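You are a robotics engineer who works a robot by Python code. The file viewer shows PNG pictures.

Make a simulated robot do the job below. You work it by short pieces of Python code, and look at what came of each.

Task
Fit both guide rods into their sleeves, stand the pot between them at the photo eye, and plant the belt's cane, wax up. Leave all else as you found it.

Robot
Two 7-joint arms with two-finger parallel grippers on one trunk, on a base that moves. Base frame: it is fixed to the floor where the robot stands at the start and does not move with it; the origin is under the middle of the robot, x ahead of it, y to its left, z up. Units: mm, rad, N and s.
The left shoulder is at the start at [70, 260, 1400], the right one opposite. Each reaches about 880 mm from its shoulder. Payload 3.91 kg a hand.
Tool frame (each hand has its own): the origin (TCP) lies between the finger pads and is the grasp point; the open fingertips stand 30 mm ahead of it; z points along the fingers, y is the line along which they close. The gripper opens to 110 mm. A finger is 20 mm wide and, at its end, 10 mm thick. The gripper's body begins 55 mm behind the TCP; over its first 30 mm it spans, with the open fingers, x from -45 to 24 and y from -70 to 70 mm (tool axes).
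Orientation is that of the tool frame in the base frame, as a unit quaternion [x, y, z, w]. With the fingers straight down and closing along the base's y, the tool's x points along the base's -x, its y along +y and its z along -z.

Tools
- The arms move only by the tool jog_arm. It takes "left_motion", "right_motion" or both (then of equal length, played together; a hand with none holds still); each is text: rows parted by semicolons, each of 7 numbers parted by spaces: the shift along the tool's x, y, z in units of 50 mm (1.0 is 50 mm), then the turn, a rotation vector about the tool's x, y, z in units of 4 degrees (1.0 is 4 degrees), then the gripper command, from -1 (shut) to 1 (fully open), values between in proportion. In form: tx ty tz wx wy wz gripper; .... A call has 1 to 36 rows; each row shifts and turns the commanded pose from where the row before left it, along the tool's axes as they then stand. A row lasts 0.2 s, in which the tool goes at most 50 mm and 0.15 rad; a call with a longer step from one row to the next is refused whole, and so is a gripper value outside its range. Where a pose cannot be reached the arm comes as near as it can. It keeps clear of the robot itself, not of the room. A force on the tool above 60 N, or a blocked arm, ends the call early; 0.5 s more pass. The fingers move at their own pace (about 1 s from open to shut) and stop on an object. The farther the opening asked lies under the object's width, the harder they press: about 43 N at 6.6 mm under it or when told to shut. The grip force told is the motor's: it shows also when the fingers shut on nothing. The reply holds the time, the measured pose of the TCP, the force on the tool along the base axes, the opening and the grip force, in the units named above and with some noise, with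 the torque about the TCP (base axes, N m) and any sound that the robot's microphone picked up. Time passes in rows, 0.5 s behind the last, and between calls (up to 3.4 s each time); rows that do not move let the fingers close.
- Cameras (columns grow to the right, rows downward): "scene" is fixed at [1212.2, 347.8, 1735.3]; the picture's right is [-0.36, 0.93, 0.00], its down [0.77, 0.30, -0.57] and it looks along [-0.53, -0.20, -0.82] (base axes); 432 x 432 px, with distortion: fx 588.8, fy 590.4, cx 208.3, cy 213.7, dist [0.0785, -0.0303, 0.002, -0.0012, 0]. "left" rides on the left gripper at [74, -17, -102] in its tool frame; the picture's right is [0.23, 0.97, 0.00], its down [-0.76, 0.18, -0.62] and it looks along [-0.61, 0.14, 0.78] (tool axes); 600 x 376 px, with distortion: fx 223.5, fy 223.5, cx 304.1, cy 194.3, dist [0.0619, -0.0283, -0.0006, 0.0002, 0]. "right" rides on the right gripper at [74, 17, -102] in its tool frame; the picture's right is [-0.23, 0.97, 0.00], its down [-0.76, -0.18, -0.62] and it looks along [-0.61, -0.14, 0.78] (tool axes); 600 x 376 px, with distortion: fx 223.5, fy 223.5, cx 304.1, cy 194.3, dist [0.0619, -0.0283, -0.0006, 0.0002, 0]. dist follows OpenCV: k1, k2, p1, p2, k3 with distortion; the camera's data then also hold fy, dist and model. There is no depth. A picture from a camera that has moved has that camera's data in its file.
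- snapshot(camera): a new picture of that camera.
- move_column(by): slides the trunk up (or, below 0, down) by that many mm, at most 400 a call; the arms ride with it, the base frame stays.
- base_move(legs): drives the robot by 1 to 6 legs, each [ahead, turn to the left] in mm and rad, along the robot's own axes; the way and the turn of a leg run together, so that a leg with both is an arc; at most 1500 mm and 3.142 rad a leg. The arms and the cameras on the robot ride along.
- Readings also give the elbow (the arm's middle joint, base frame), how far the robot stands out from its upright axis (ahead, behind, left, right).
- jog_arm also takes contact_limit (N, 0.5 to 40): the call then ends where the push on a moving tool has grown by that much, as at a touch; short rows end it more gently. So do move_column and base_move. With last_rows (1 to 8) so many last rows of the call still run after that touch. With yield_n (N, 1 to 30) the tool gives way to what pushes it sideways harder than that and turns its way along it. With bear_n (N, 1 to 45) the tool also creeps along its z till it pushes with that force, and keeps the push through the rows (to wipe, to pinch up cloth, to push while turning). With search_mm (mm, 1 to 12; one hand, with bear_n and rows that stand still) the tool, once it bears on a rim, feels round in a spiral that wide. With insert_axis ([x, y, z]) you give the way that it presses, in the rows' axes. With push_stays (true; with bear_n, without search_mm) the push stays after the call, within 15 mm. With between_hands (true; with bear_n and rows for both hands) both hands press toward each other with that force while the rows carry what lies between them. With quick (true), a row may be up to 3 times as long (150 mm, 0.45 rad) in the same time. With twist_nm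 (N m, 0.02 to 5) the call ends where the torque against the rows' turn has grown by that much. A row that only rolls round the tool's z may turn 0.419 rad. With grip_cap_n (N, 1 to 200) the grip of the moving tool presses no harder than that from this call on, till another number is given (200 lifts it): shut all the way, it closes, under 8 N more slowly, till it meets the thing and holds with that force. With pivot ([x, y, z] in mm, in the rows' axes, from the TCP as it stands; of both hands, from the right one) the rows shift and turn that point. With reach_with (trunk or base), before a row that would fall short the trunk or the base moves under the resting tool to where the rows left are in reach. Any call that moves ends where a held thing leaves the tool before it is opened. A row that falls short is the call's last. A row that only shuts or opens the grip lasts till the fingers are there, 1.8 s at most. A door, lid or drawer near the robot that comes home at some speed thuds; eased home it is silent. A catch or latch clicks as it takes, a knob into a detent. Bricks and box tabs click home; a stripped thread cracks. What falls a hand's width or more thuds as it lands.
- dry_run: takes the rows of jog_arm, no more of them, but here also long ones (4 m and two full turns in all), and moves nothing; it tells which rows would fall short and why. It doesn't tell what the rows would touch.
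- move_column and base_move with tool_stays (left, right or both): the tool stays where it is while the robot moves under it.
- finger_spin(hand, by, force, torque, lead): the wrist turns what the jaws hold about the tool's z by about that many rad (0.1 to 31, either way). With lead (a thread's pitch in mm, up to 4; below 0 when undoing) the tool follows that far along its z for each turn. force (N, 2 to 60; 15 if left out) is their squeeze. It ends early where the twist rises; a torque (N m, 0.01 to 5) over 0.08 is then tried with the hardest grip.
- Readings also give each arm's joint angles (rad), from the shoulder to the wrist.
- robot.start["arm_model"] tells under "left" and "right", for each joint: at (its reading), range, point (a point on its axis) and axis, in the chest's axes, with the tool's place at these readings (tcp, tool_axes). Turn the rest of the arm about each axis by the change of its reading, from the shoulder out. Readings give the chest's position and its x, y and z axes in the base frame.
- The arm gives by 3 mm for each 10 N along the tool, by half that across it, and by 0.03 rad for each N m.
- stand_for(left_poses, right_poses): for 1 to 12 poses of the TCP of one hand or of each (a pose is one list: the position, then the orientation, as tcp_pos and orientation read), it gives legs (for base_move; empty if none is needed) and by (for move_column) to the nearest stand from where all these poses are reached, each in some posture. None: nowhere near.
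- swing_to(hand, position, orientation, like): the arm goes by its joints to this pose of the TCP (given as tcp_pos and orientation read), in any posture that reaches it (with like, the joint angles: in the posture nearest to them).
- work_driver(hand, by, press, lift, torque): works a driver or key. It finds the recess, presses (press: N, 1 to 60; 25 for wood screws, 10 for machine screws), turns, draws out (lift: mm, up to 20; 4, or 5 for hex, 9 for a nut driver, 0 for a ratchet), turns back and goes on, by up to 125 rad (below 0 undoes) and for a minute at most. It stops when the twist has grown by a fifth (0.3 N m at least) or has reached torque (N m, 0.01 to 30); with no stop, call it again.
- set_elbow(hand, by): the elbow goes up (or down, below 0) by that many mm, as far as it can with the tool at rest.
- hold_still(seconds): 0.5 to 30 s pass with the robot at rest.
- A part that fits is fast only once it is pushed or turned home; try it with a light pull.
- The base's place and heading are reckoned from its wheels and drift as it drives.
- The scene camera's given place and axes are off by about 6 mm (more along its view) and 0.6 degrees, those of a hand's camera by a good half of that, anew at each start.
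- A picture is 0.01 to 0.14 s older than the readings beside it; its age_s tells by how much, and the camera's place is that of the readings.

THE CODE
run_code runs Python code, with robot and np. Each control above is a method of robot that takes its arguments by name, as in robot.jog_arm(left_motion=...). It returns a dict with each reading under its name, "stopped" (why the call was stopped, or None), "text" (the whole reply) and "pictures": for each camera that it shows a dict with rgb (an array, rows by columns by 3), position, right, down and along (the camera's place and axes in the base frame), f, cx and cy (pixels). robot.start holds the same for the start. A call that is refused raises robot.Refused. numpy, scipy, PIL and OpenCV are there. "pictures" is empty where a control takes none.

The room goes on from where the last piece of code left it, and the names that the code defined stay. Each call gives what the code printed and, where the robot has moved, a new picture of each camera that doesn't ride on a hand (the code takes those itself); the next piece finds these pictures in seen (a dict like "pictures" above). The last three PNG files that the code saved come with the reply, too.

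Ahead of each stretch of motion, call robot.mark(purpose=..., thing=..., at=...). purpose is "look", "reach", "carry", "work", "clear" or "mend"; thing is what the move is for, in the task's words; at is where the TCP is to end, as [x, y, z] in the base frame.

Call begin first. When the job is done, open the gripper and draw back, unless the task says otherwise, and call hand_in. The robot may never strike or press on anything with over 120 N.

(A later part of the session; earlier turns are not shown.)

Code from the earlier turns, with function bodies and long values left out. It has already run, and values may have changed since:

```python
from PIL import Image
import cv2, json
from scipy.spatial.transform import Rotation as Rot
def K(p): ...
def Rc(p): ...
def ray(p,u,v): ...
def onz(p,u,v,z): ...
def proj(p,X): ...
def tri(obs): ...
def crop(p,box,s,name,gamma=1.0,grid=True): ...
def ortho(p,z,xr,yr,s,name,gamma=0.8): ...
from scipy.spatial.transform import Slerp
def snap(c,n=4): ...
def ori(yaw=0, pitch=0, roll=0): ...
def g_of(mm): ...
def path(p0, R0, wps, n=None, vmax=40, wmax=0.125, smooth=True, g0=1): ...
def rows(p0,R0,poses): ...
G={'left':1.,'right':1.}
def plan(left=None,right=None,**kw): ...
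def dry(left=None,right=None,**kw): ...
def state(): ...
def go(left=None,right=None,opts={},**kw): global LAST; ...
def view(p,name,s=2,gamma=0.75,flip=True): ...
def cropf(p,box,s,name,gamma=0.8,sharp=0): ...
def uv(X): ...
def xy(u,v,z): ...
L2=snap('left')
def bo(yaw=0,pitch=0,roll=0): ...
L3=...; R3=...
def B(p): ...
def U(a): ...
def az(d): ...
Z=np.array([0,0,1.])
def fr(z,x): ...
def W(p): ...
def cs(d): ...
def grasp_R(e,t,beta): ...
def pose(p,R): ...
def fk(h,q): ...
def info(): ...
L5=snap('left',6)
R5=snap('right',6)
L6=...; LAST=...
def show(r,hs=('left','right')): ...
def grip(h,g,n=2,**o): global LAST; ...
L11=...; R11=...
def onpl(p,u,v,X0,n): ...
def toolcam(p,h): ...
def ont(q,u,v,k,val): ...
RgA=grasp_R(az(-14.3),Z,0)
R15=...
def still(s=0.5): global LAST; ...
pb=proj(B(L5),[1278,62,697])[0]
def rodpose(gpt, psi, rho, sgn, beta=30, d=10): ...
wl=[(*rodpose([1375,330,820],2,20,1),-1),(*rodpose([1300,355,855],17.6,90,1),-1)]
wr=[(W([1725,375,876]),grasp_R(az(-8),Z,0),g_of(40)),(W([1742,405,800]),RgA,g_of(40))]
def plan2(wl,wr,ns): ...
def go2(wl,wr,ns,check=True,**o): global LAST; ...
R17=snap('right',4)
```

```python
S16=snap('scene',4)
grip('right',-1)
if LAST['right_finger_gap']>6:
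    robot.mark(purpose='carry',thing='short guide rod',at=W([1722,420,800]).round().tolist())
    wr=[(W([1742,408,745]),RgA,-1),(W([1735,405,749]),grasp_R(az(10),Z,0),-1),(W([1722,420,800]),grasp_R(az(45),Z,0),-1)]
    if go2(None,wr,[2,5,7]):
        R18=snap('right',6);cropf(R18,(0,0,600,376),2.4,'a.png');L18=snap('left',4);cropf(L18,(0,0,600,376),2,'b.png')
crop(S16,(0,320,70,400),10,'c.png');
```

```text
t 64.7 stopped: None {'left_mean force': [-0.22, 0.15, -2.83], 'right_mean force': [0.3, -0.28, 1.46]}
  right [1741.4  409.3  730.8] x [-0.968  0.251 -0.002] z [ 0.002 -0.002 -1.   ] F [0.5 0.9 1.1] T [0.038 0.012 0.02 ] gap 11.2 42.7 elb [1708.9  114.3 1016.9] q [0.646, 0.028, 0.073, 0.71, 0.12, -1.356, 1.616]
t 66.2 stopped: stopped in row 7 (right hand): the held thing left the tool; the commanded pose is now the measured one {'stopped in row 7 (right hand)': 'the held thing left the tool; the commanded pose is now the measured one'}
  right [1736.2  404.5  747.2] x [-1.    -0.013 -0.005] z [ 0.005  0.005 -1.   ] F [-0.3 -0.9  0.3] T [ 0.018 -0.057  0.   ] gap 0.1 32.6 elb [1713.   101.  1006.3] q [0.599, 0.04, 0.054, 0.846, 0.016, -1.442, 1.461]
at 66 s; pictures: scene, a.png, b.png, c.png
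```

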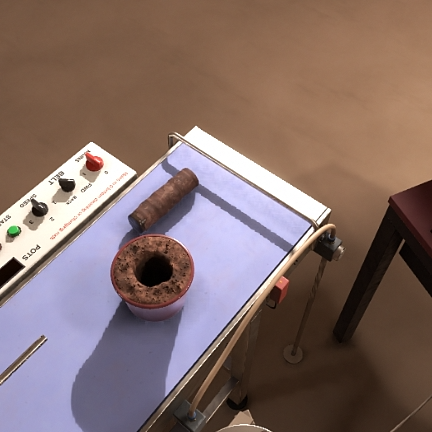

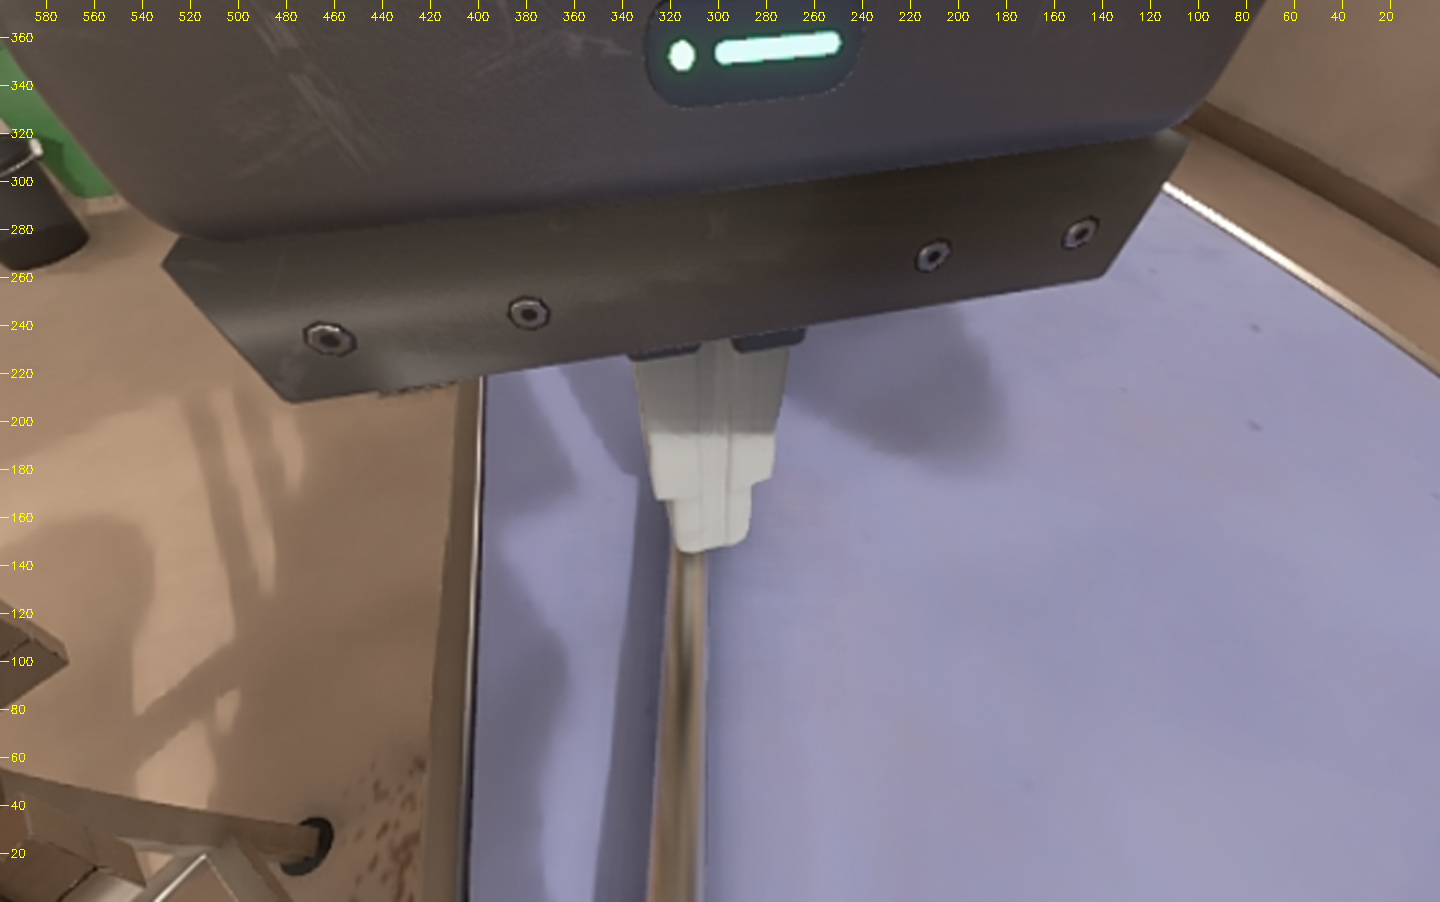

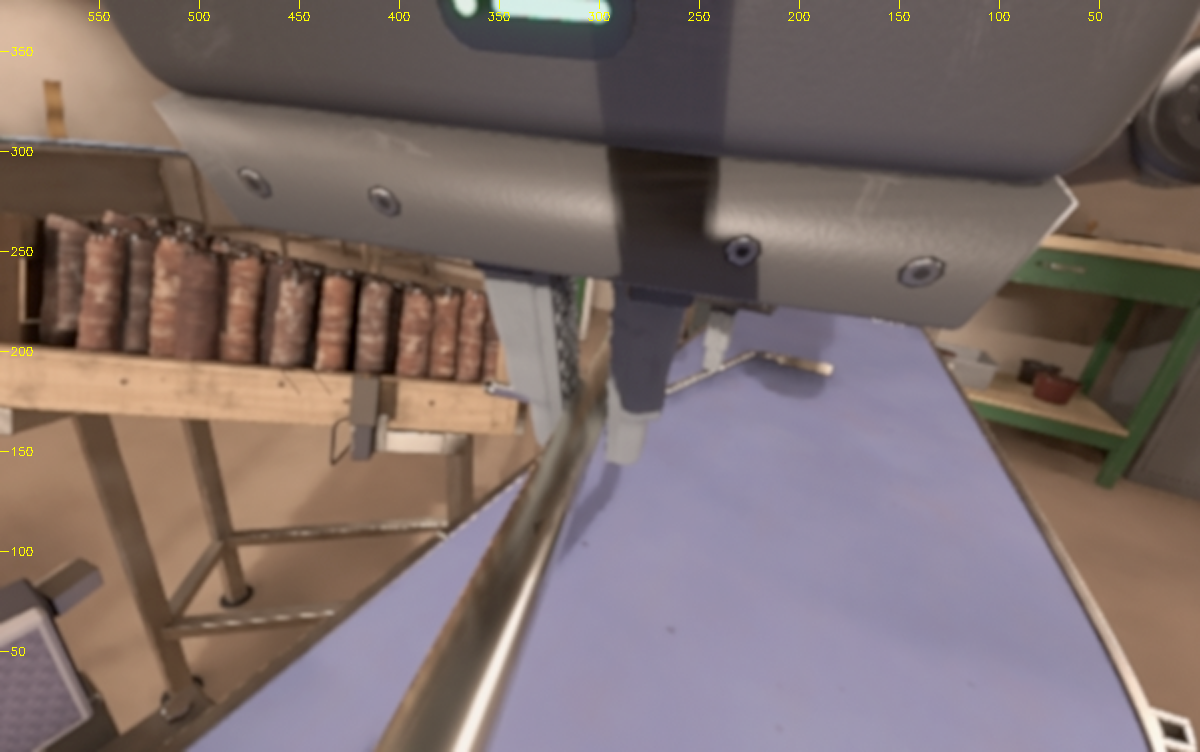

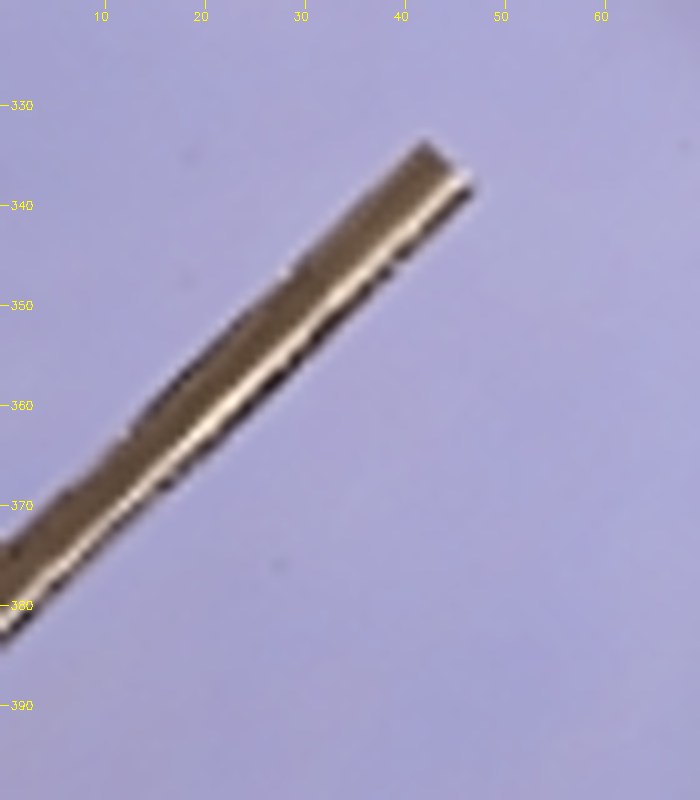

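```python
ortho(B(R18),705,(1640,1920),(250,520),3,'a.png');ortho(B(R17),705,(1640,1920),(250,520),3,'b.png')
for z in (835,855,875): print(z,onpl(S16,44.5,336,[0,0,z],Z),onpl(S16,1,378.3,[0,0,z],Z))
# long rod's line in the left tool
tl=toolcam(L18,'left')
def edges(p,row,c0,c1):
    g=cv2.GaussianBlur(p['rgb'].astype(float),(0,0),0.6)[row,c0:c1]; return g
for a,b in [(379.5,2),(349,70),(322,130),(304,175)]: print(ont(tl,a,b,1,0))
cropf(L18,(270,0,430,220),5,'c.png');
```

```text
835 [915.6 258.7 835. ] [1002.6  258.6  835. ]
855 [918.5 268.5 855. ] [1003.6  268.5  855. ]
875 [921.4 278.4 875. ] [1004.6  278.4  875. ]
[ 79.6   0.  -30.9]
[ 63.6   0.  -21.2]
[36.6  0.  -4.7]
[ 0.8  0.  11.3]
at 66 s; pictures: a.png, b.png, c.png
```

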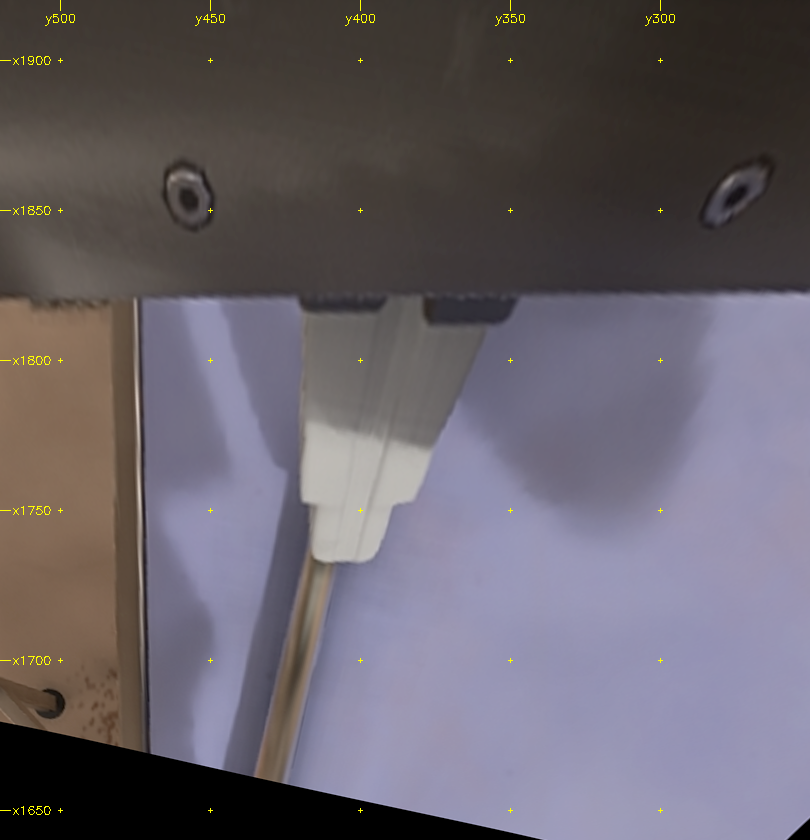

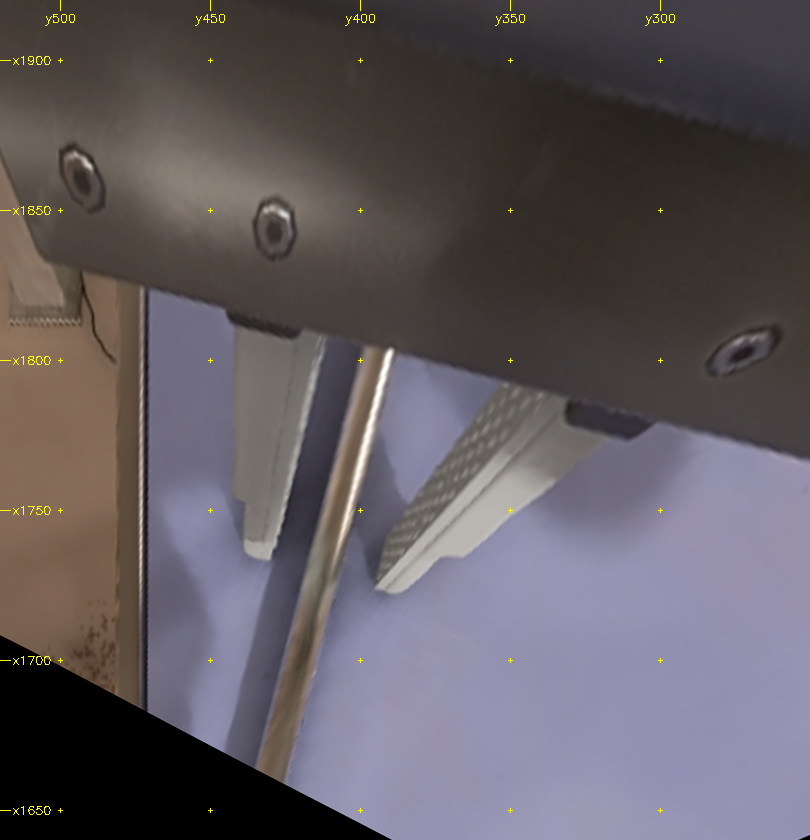

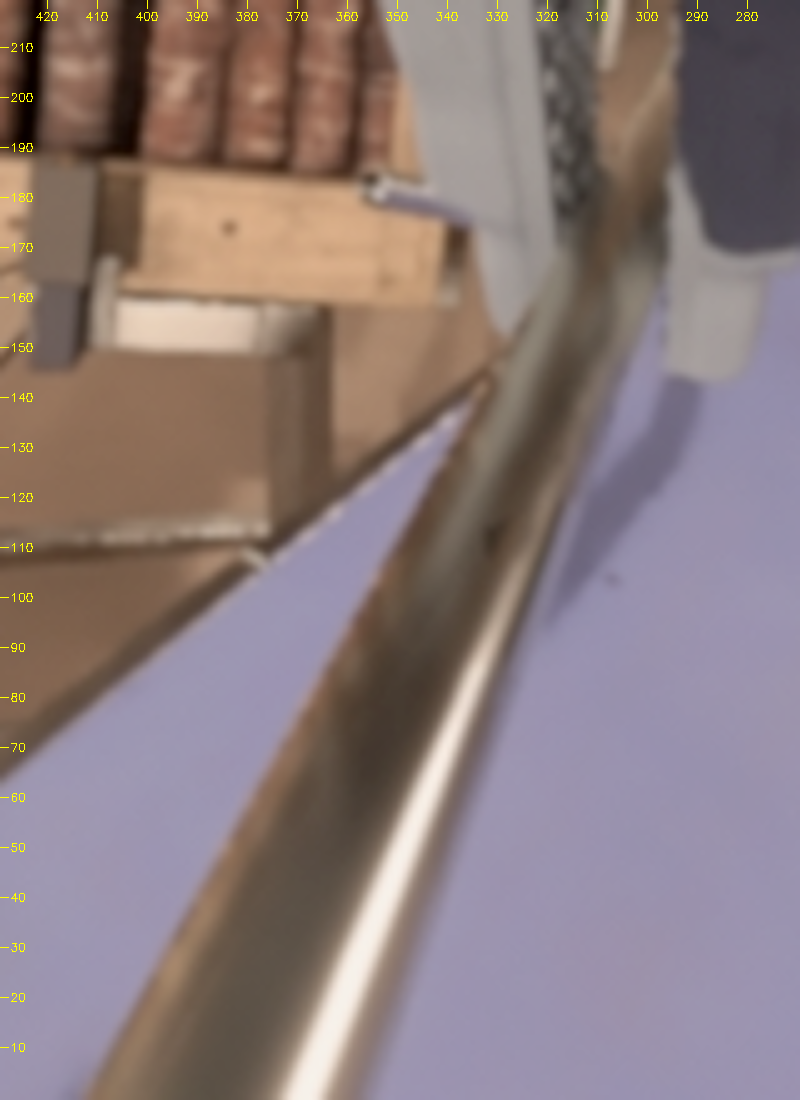

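```python
robot.mark(purpose='mend',thing='short guide rod',at=W([1702,420,729]).round().tolist())
go2(None,[(W([1712,417,749]),RgA,g_of(34)),(W([1702,420,745]),RgA,g_of(34))],[3,1.5])
r=go(right=[(W([1702,420,727.7]),RgA,g_of(30))],vmax=4)
R19=snap('right',4);cropf(R19,(180,60,440,250),4,'a.png');
```

```text
t 67.8 stopped: None {}
  right [1703.1  420.5  743.9] x [-0.968  0.251 -0.002] z [ 0.002  0.    -1.   ] F [-0.2  0.2 -0.6] T [0.003 0.022 0.   ] gap 33.6 0.1 elb [1687.8  125.1 1023.8] q [0.674, -0.023, 0.021, 0.703, 0.175, -1.375, 1.635]
t 69.6 stopped: None {}
  right [1702.3  419.8  729.9] x [-0.97   0.244  0.   ] z [ 0.  0. -1.] F [ 3.  -0.4  6.4] T [ 0.056 -0.14  -0.05 ] gap 31.0 0.1 elb [1691.3  131.7 1032.3] q [0.703, -0.023, 0.038, 0.6, 0.157, -1.302, 1.637]
at 70 s; pictures: scene, a.png
```

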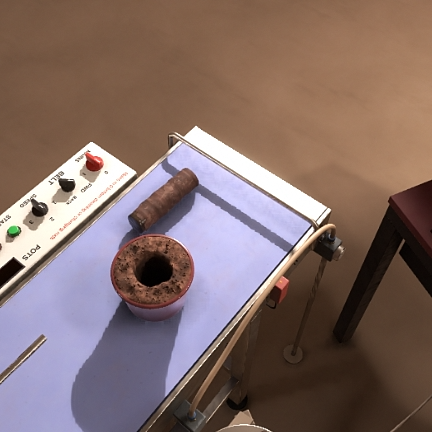

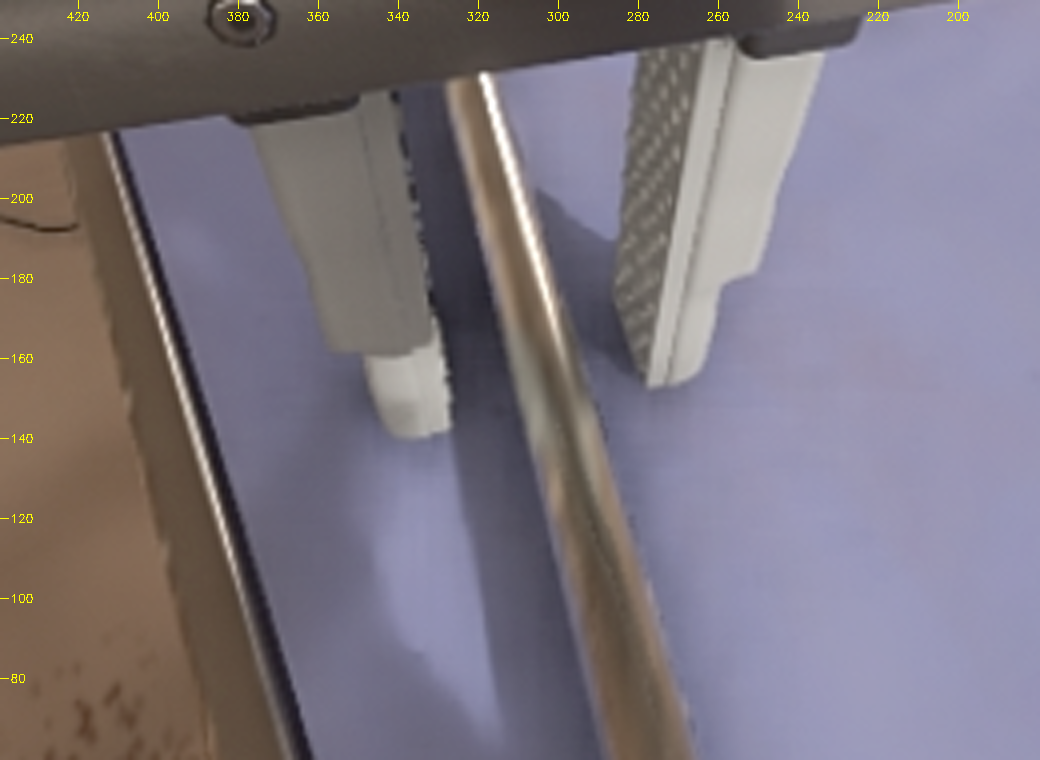

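```python
grip('right',-1,3)
R20=snap('right',4)
robot.mark(purpose='carry',thing='short guide rod',at=W([1722,420,790]).round().tolist())
go(right=[(W([1702,419.5,746]),RgA,-1)],vmax=3.5)
R21=snap('right',4);L21=snap('left',4)
a=cropf(R20,(220,0,400,250),3,'a.png');b=cropf(R21,(220,0,400,250),3,'a.png');Image.fromarray(np.hstack([a,b])).save('a.png')
cropf(L21,(160,130,380,230),6,'b.png');
```

```text
t 70.7 stopped: None {'left_mean force': [-0.16, -0.1, -2.9], 'right_mean force': [-0.18, -1.84, 6.17]}
  right [1701.6  418.3  729.7] x [-0.971  0.24  -0.001] z [ 0.    -0.004 -1.   ] F [-0.6 -2.8  6.3] T [-0.057  0.013 -0.02 ] gap 11.0 42.6 elb [1685.4  128.8 1028.2] q [0.696, -0.024, 0.038, 0.614, 0.159, -1.311, 1.635]
t 72.4 stopped: None {}
  right [1702.2  419.9  744.6] x [-0.968  0.251 -0.001] z [ 0.    -0.002 -1.   ] F [ 0.3  0.2 -2.7] T [0.041 0.003 0.03 ] gap 11.0 43.2 elb [1683.4  121.9 1024.7] q [0.674, -0.024, 0.026, 0.705, 0.182, -1.377, 1.627]
at 72 s; pictures: scene, a.png, b.png
```

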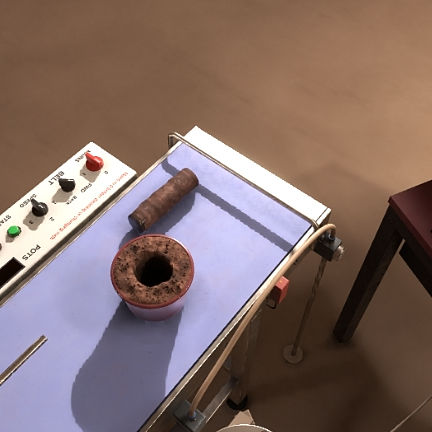

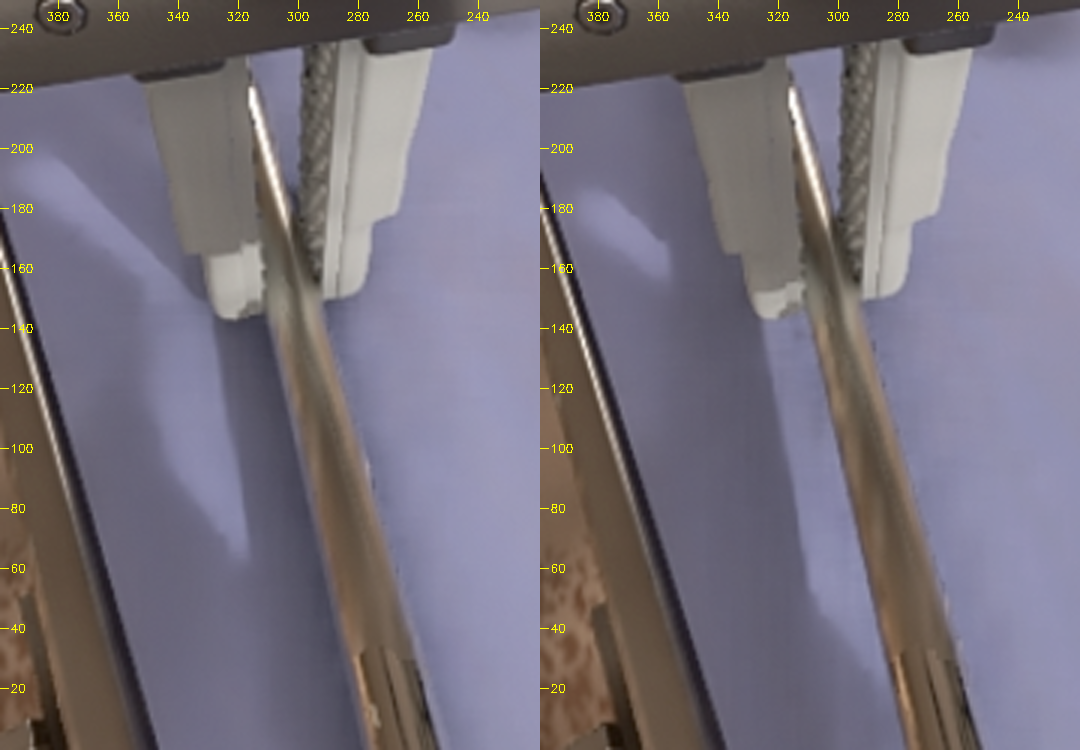

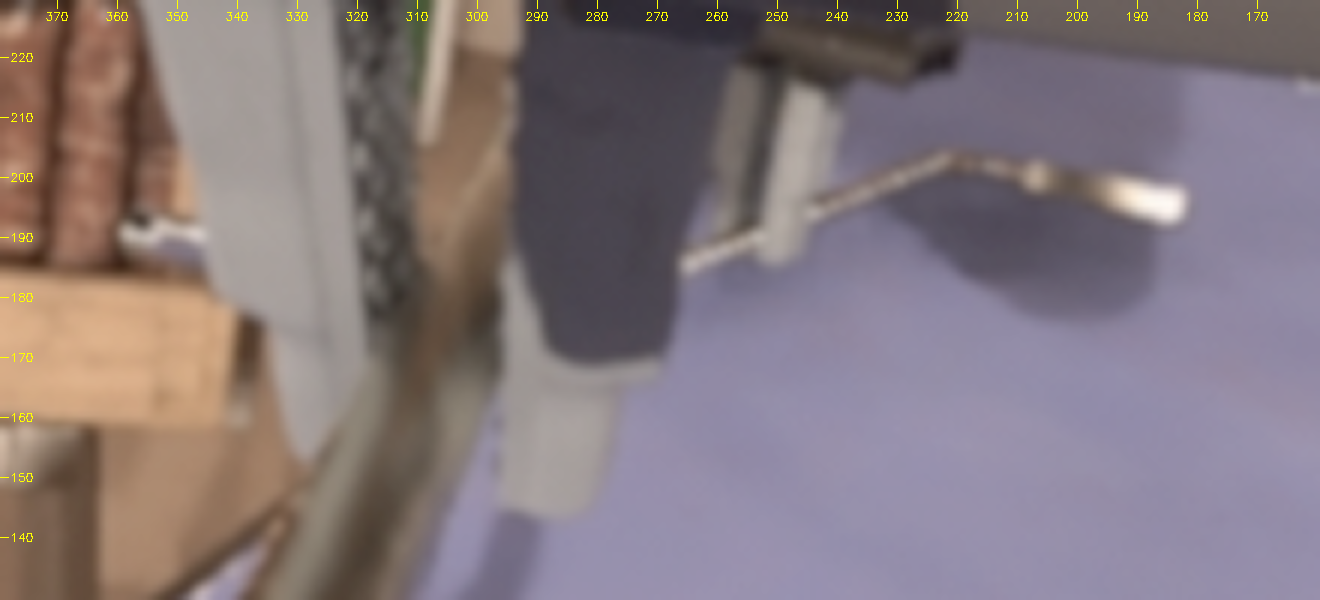

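```python
wr=[(W([1704,410,748]),grasp_R(az(6),Z,0),-1),(W([1725,405,772]),grasp_R(az(35),Z,0),-1)]
if go2(None,wr,[6,8]):
    R22=snap('right',6);cropf(R22,(0,0,600,376),2.4,'a.png')
    for z in (690,695,700): ortho(B(R22),z,(1590,1680),(450,540),6,f'b{z}.png')
    Image.fromarray(np.hstack([np.array(Image.open(f'b{z}.png')) for z in (690,700)])).save('b.png');cropf(R22,(0,0,600,376),2.4,'a.png')
    eB=az(17.6)
    for z in (835,735):
        dry(left=[(*rodpose(np.array([1632,498,835])-268*eB,17.6,90,1),-1),(*rodpose(np.array([1632,498,z])-268*eB,17.6,90,1),-1)],vmax=20)
```

```text
t 76.0 stopped: None {}
  right [1726.3  405.7  772.2] x [-0.821 -0.571  0.   ] z [ 0.001 -0.002 -1.   ] F [-0.2 -0.3 -2.6] T [ 0.019  0.038 -0.02 ] gap 11.0 43.0 elb [1714.6  100.2 1003.6] q [0.59, 0.051, 0.059, 0.946, -0.232, -1.534, 1.105]
every row is in reach
every row is in reach
at 76 s; pictures: scene, b700.png, b.png, a.png
```

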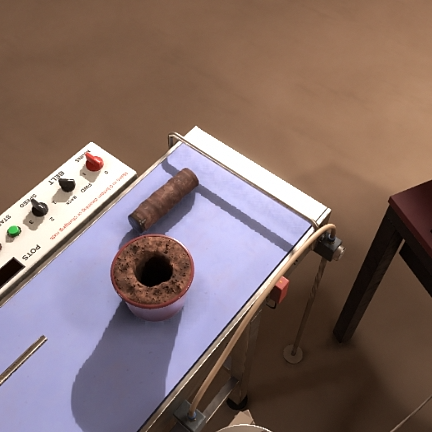

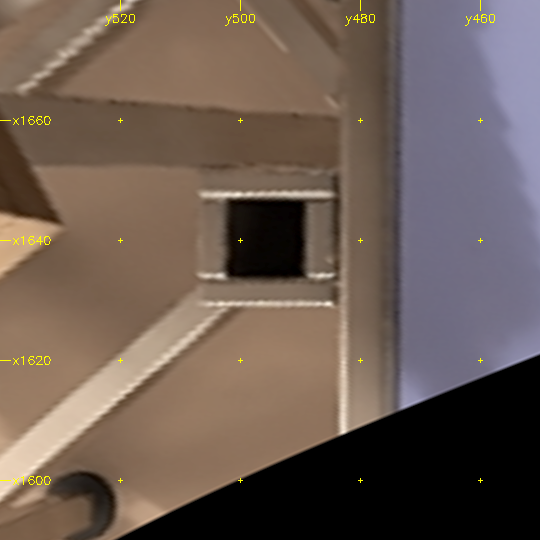

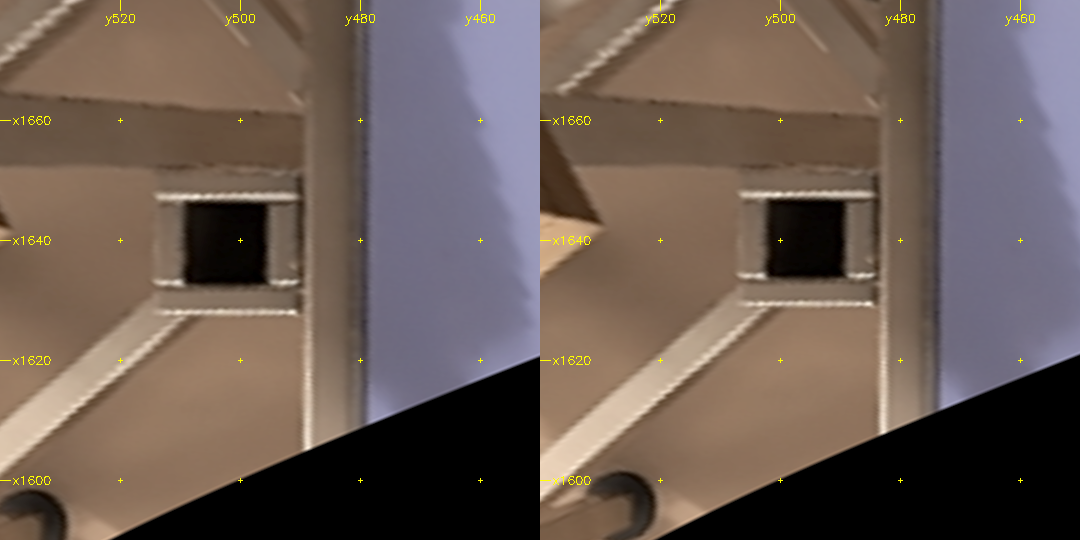

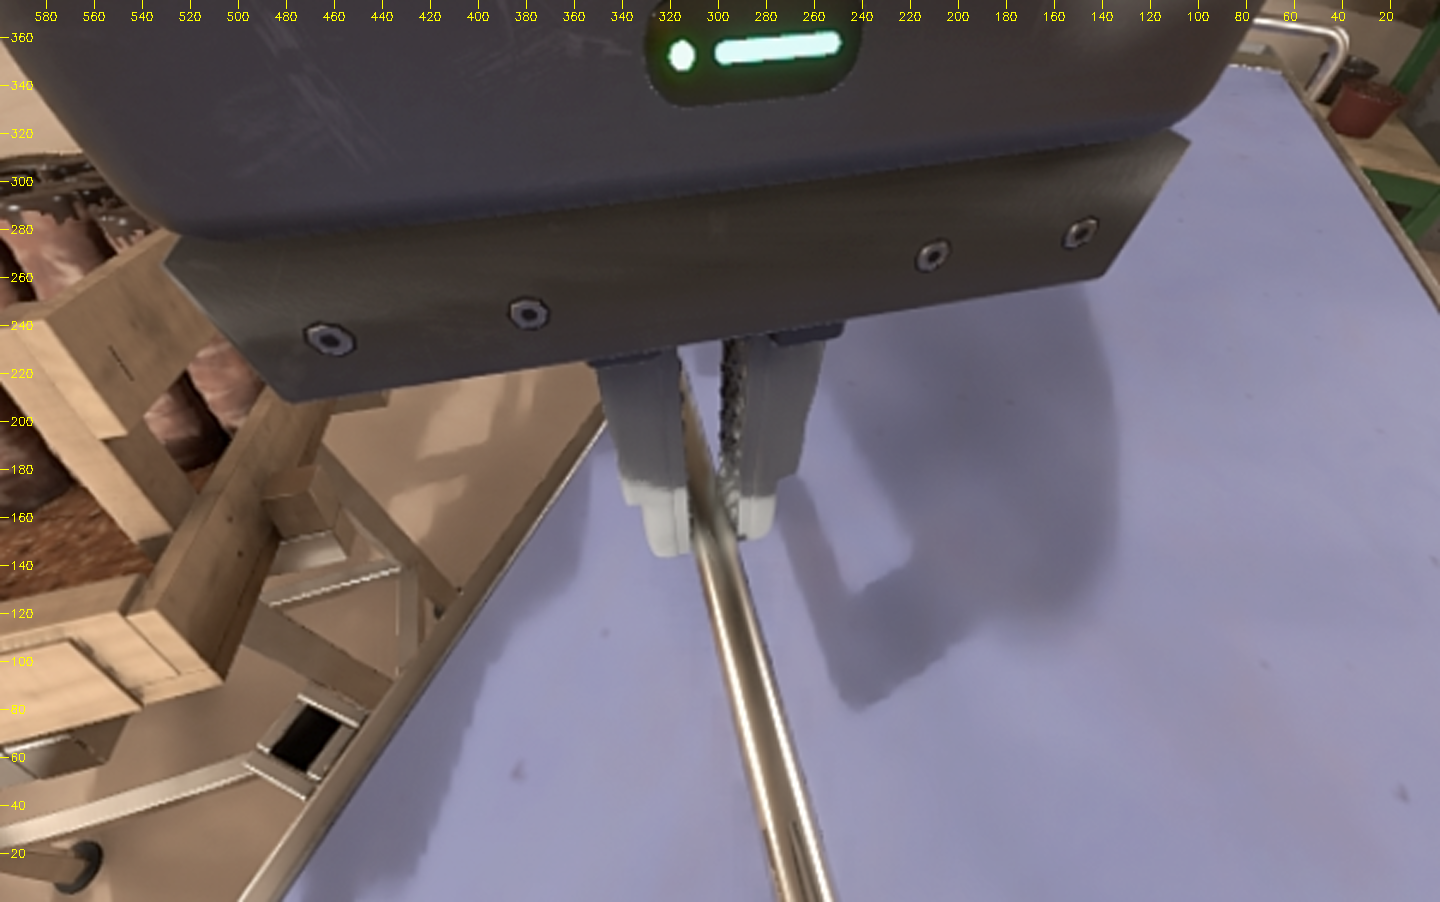

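```python
pc=proj(B(R22),[1640.5,495.7,700])[0];print(pc)
print(tri([(B(R22),*pc),(B(R11),460,122.6),(B(R15),445,83)]))
robot.mark(purpose='carry',thing='long guide rod',at=rodpose(np.array([1639,507,738])-268*eB,17.6,90,1)[0].round().tolist())
go(left=[(*rodpose(np.array([1639,507,825])-268*eB,17.6,90,1),-1)],vmax=22)
R23=snap('right',6);ST23=state();S23=snap('scene',4);cropf(R23,(380,0,600,220),5,'a.png');ortho(B(R23),683,(1560,1700),(460,760),4,'b.png');info()
```

```text
[471.60469001  68.23905043]
(array([1638.7,  505.1,  682.2]), [2.1, 0.6, 1.5])
t 78.1 stopped: None {}
  left [1379.6  424.8  832.7] x [-0.825 -0.259 -0.502] z [ 0.479  0.15  -0.865] F [ 0.2 -0.  -2.5] T [-0.028  0.054  0.02 ] gap 11.4 43.1 elb [1131.9  184.2 1086.5] q [0.92, 0.176, -0.92, 0.88, -1.084, -0.37, 0.543]
base [1427.9 -202.     0. ] 89.1 chest z 1299.9
left [1379.6  424.8  832.7] x [-0.825 -0.259 -0.502] z [ 0.479  0.15  -0.865] F [ 0.2 -0.  -2.5] T [-0.028  0.054  0.02 ] gap 11.4 43.1
right [1726.2  405.7  772. ] x [-0.821 -0.571  0.   ] z [ 0.001 -0.002 -1.   ] F [ 0.9  0.9 -2.1] T [ 0.022 -0.003 -0.02 ] gap 11.0 43.2
at 78 s; pictures: scene, a.png, b.png
```

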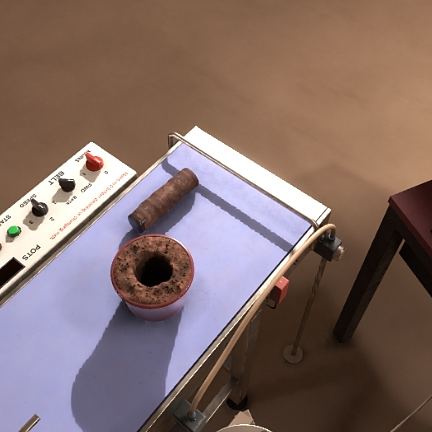

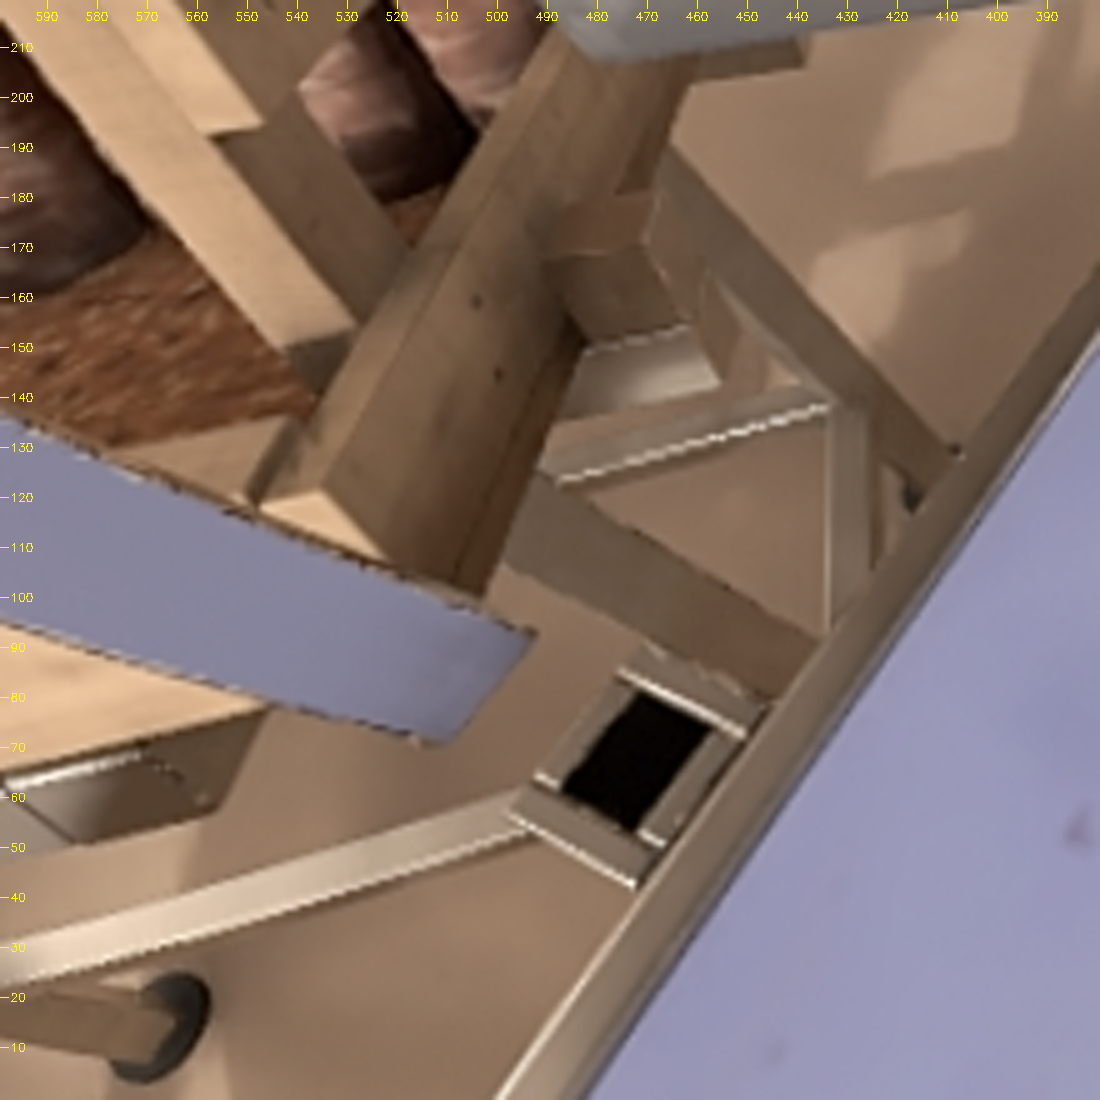

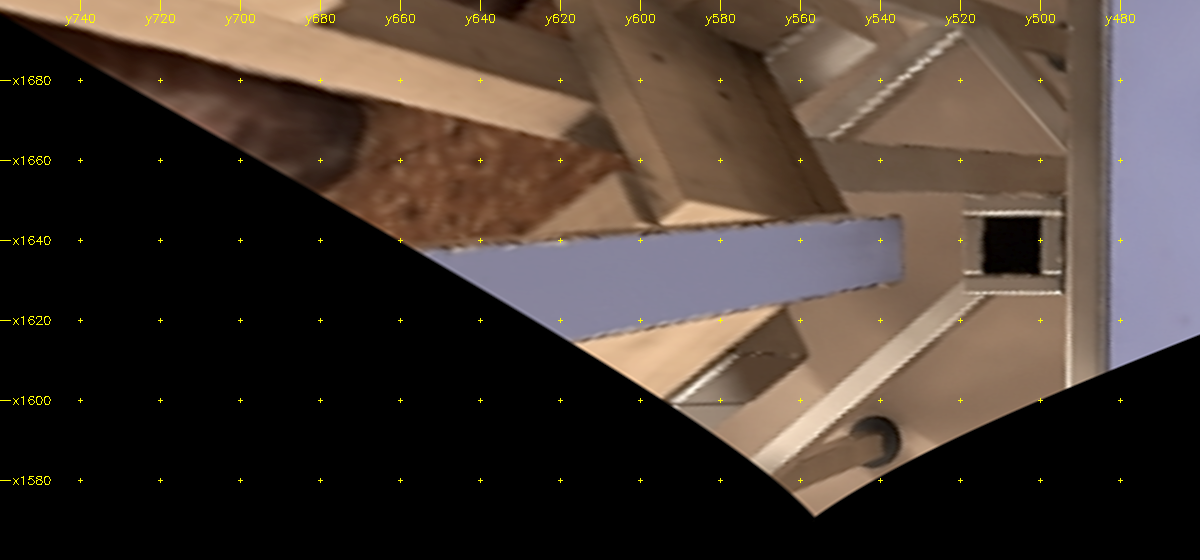

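```python
from scipy.ndimage import map_coordinates
def fit_edge(p,a,b,feat,half=4,n=40):
    a=np.array(a,float);b=np.array(b,float);d=U(b-a);nn=np.array([-d[1],d[0]]);F=feat(p['rgb'].astype(float));pts=[]
    ts=np.arange(-half,half+.01,0.1)
    for s in np.linspace(0,1,n):
        c=a+(b-a)*s;pr=np.mean([map_coordinates(F,[c[1]+nn[1]*ts+d[1]*k,c[0]+nn[0]*ts+d[0]*k],order=1) for k in (-1,0,1)],0)
        g=np.abs(np.gradient(pr));g=np.maximum(g-0.4*g.max(),0);pts.append(c+nn*(g@ts)/g.sum())
    pts=np.array(pts);q=B(p);D=np.array([ray(q,*x) for x in pts]);N=np.linalg.svd(D)[2][2]
    for it in range(2):
        e=D@N;k=np.abs(e)<=max(1.5*e.std(),1e-5);N=np.linalg.svd(D[k])[2][2]
    return N,pts,float((D[k]@N).std()*223)
blue=lambda a:a[...,2]-a[...,0]; lum=lambda a:a.mean(2)
N1,p1,e1=fit_edge(R23,(496,94),(596,134),blue);N2,p2,e2=fit_edge(R23,(515,71.5),(596,95),blue);N3,p3,e3=fit_edge(R23,(508.5,73),(494,90),blue,n=15)
dd=U(np.cross(N1,N2));dd*=-np.sign(dd[2]);print(e1,e2,e3,'down dir deg',np.degrees(dd[:2]))
o=B(R23)['position'];print(o)
for z in (683,715,720,725):
    c=[o+np.cross(N,N3)*(z-o[2])/np.cross(N,N3)[2] for N in (N1,N2)];print(z,np.round(c,1),np.linalg.norm(c[0]-c[1]))
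ortho(B(R5),706,(1840,1920),(170,310),8,'a.png');ortho(B(R23),683,(1615,1665),(480,560),14,'b.png');ortho(B(R22),683,(1615,1665),(480,560),14,'c.png');
```

```text
0.1434102533289936 0.07323940873568154 0.02448507893893984 down dir deg [0.52676541 5.02324996]
[1653.85766748  380.33441299  873.1       ]
683 [[1645.9  534.6  683. ]
 [1630.   534.3  683. ]] 15.915205455924923
715 [[1647.3  508.6  715. ]
 [1634.   508.4  715. ]] 13.236159824206899
720 [[1647.5  504.6  720. ]
 [1634.7  504.4  720. ]] 12.81755894425083
725 [[1647.7  500.5  725. ]
 [1635.3  500.3  725. ]] 12.39895806429499
at 78 s; pictures: a.png, b.png, c.png
```

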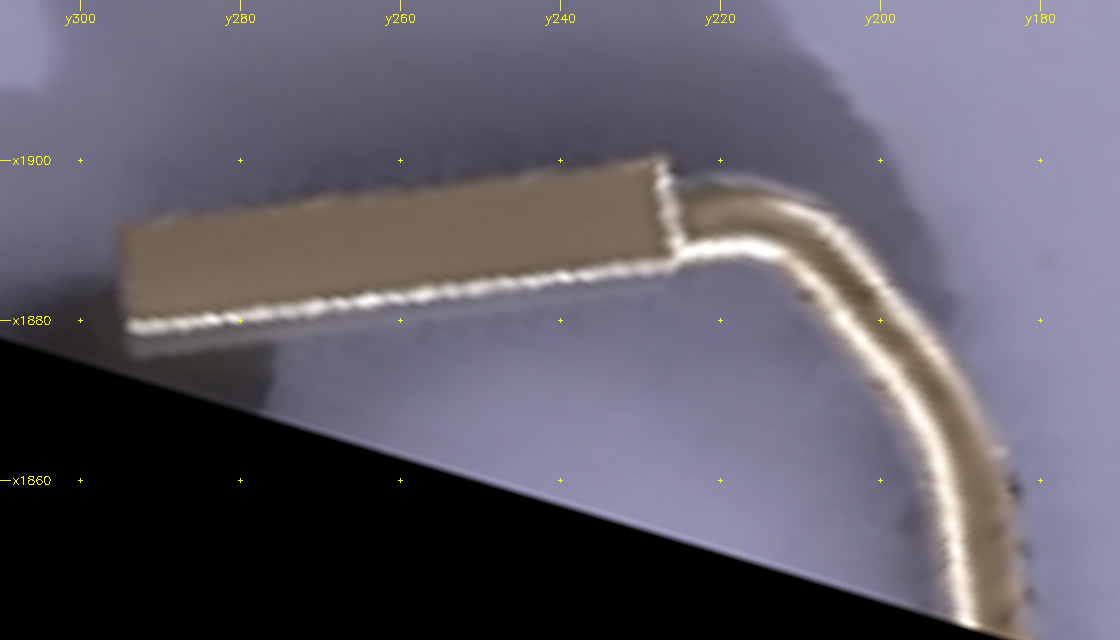

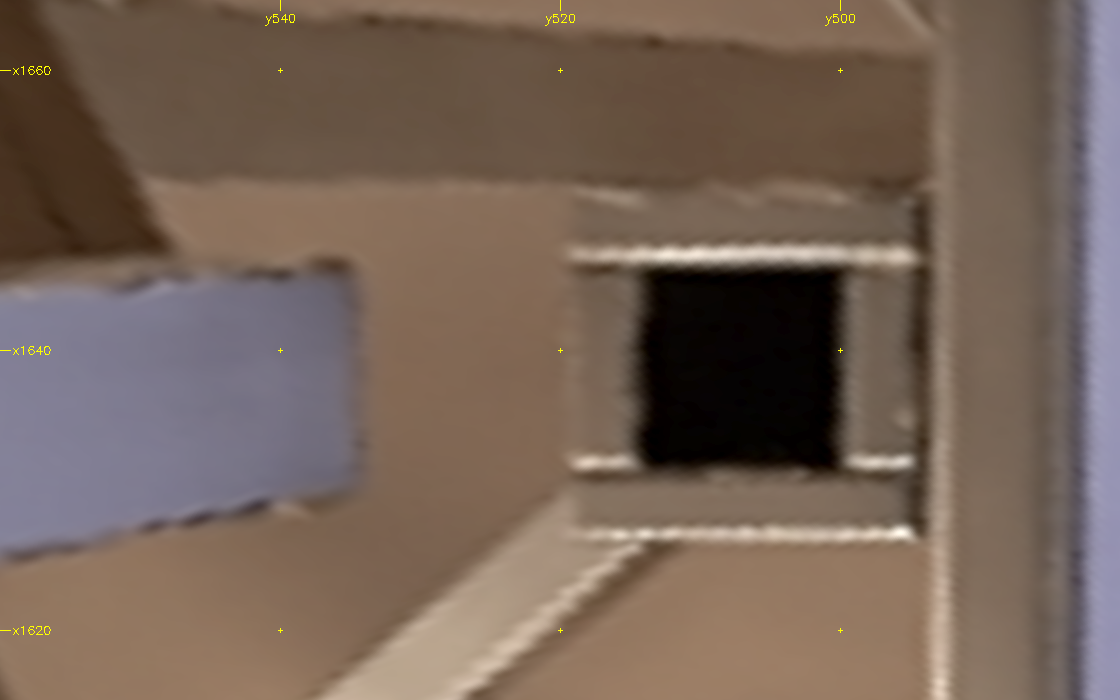

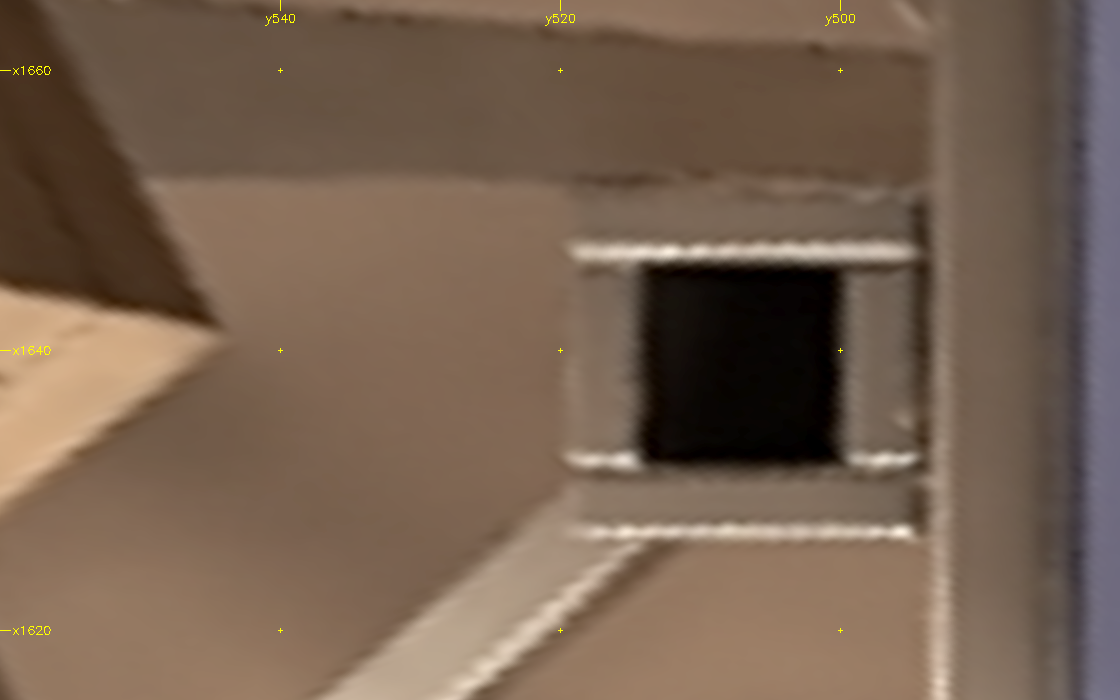

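```python
def rel(h,d,rv=(0,0,0),piv=None,n=3,g=None,tail=0,**o):
    # belt-frame shift d (mm) and turn rv (deg) about belt-frame point piv, from the commanded pose
    global LAST
    p,R=state()[h];g=G[h] if g is None else g;pv=p if piv is None else W(piv);ps=[]
    for i in list(range(1,n+1))+[n]*tail:
        Q=Rot.from_rotvec(W(np.radians(rv))*i/n);ps.append((pv+Q.apply(p-pv)+W(d)*i/n,Q*R,g))
    LAST=robot.jog_arm(**{h+'_motion':rows(p,R,ps)},**o);G[h]=g;show(LAST,[h]);return LAST
rel('left',[-2,-4.5,-24],n=5)
R24=snap('right',8);ST24=state();cropf(R24,(430,20,600,170),7,'a.png');ortho(B(R24),683,(1590,1665),(480,660),7,'b.png');
```

```text
t 79.5 stopped: None {}
  left [1377.4  419.4  809.2] x [-0.825 -0.259 -0.502] z [ 0.479  0.15  -0.865] F [-0.5 -0.5 -2.8] T [-0.012  0.038  0.01 ] gap 11.4 42.8 elb [1134.8  176.1 1077.8] q [0.894, 0.169, -0.937, 0.836, -1.033, -0.349, 0.489]
at 79 s; pictures: scene, a.png, b.png
```

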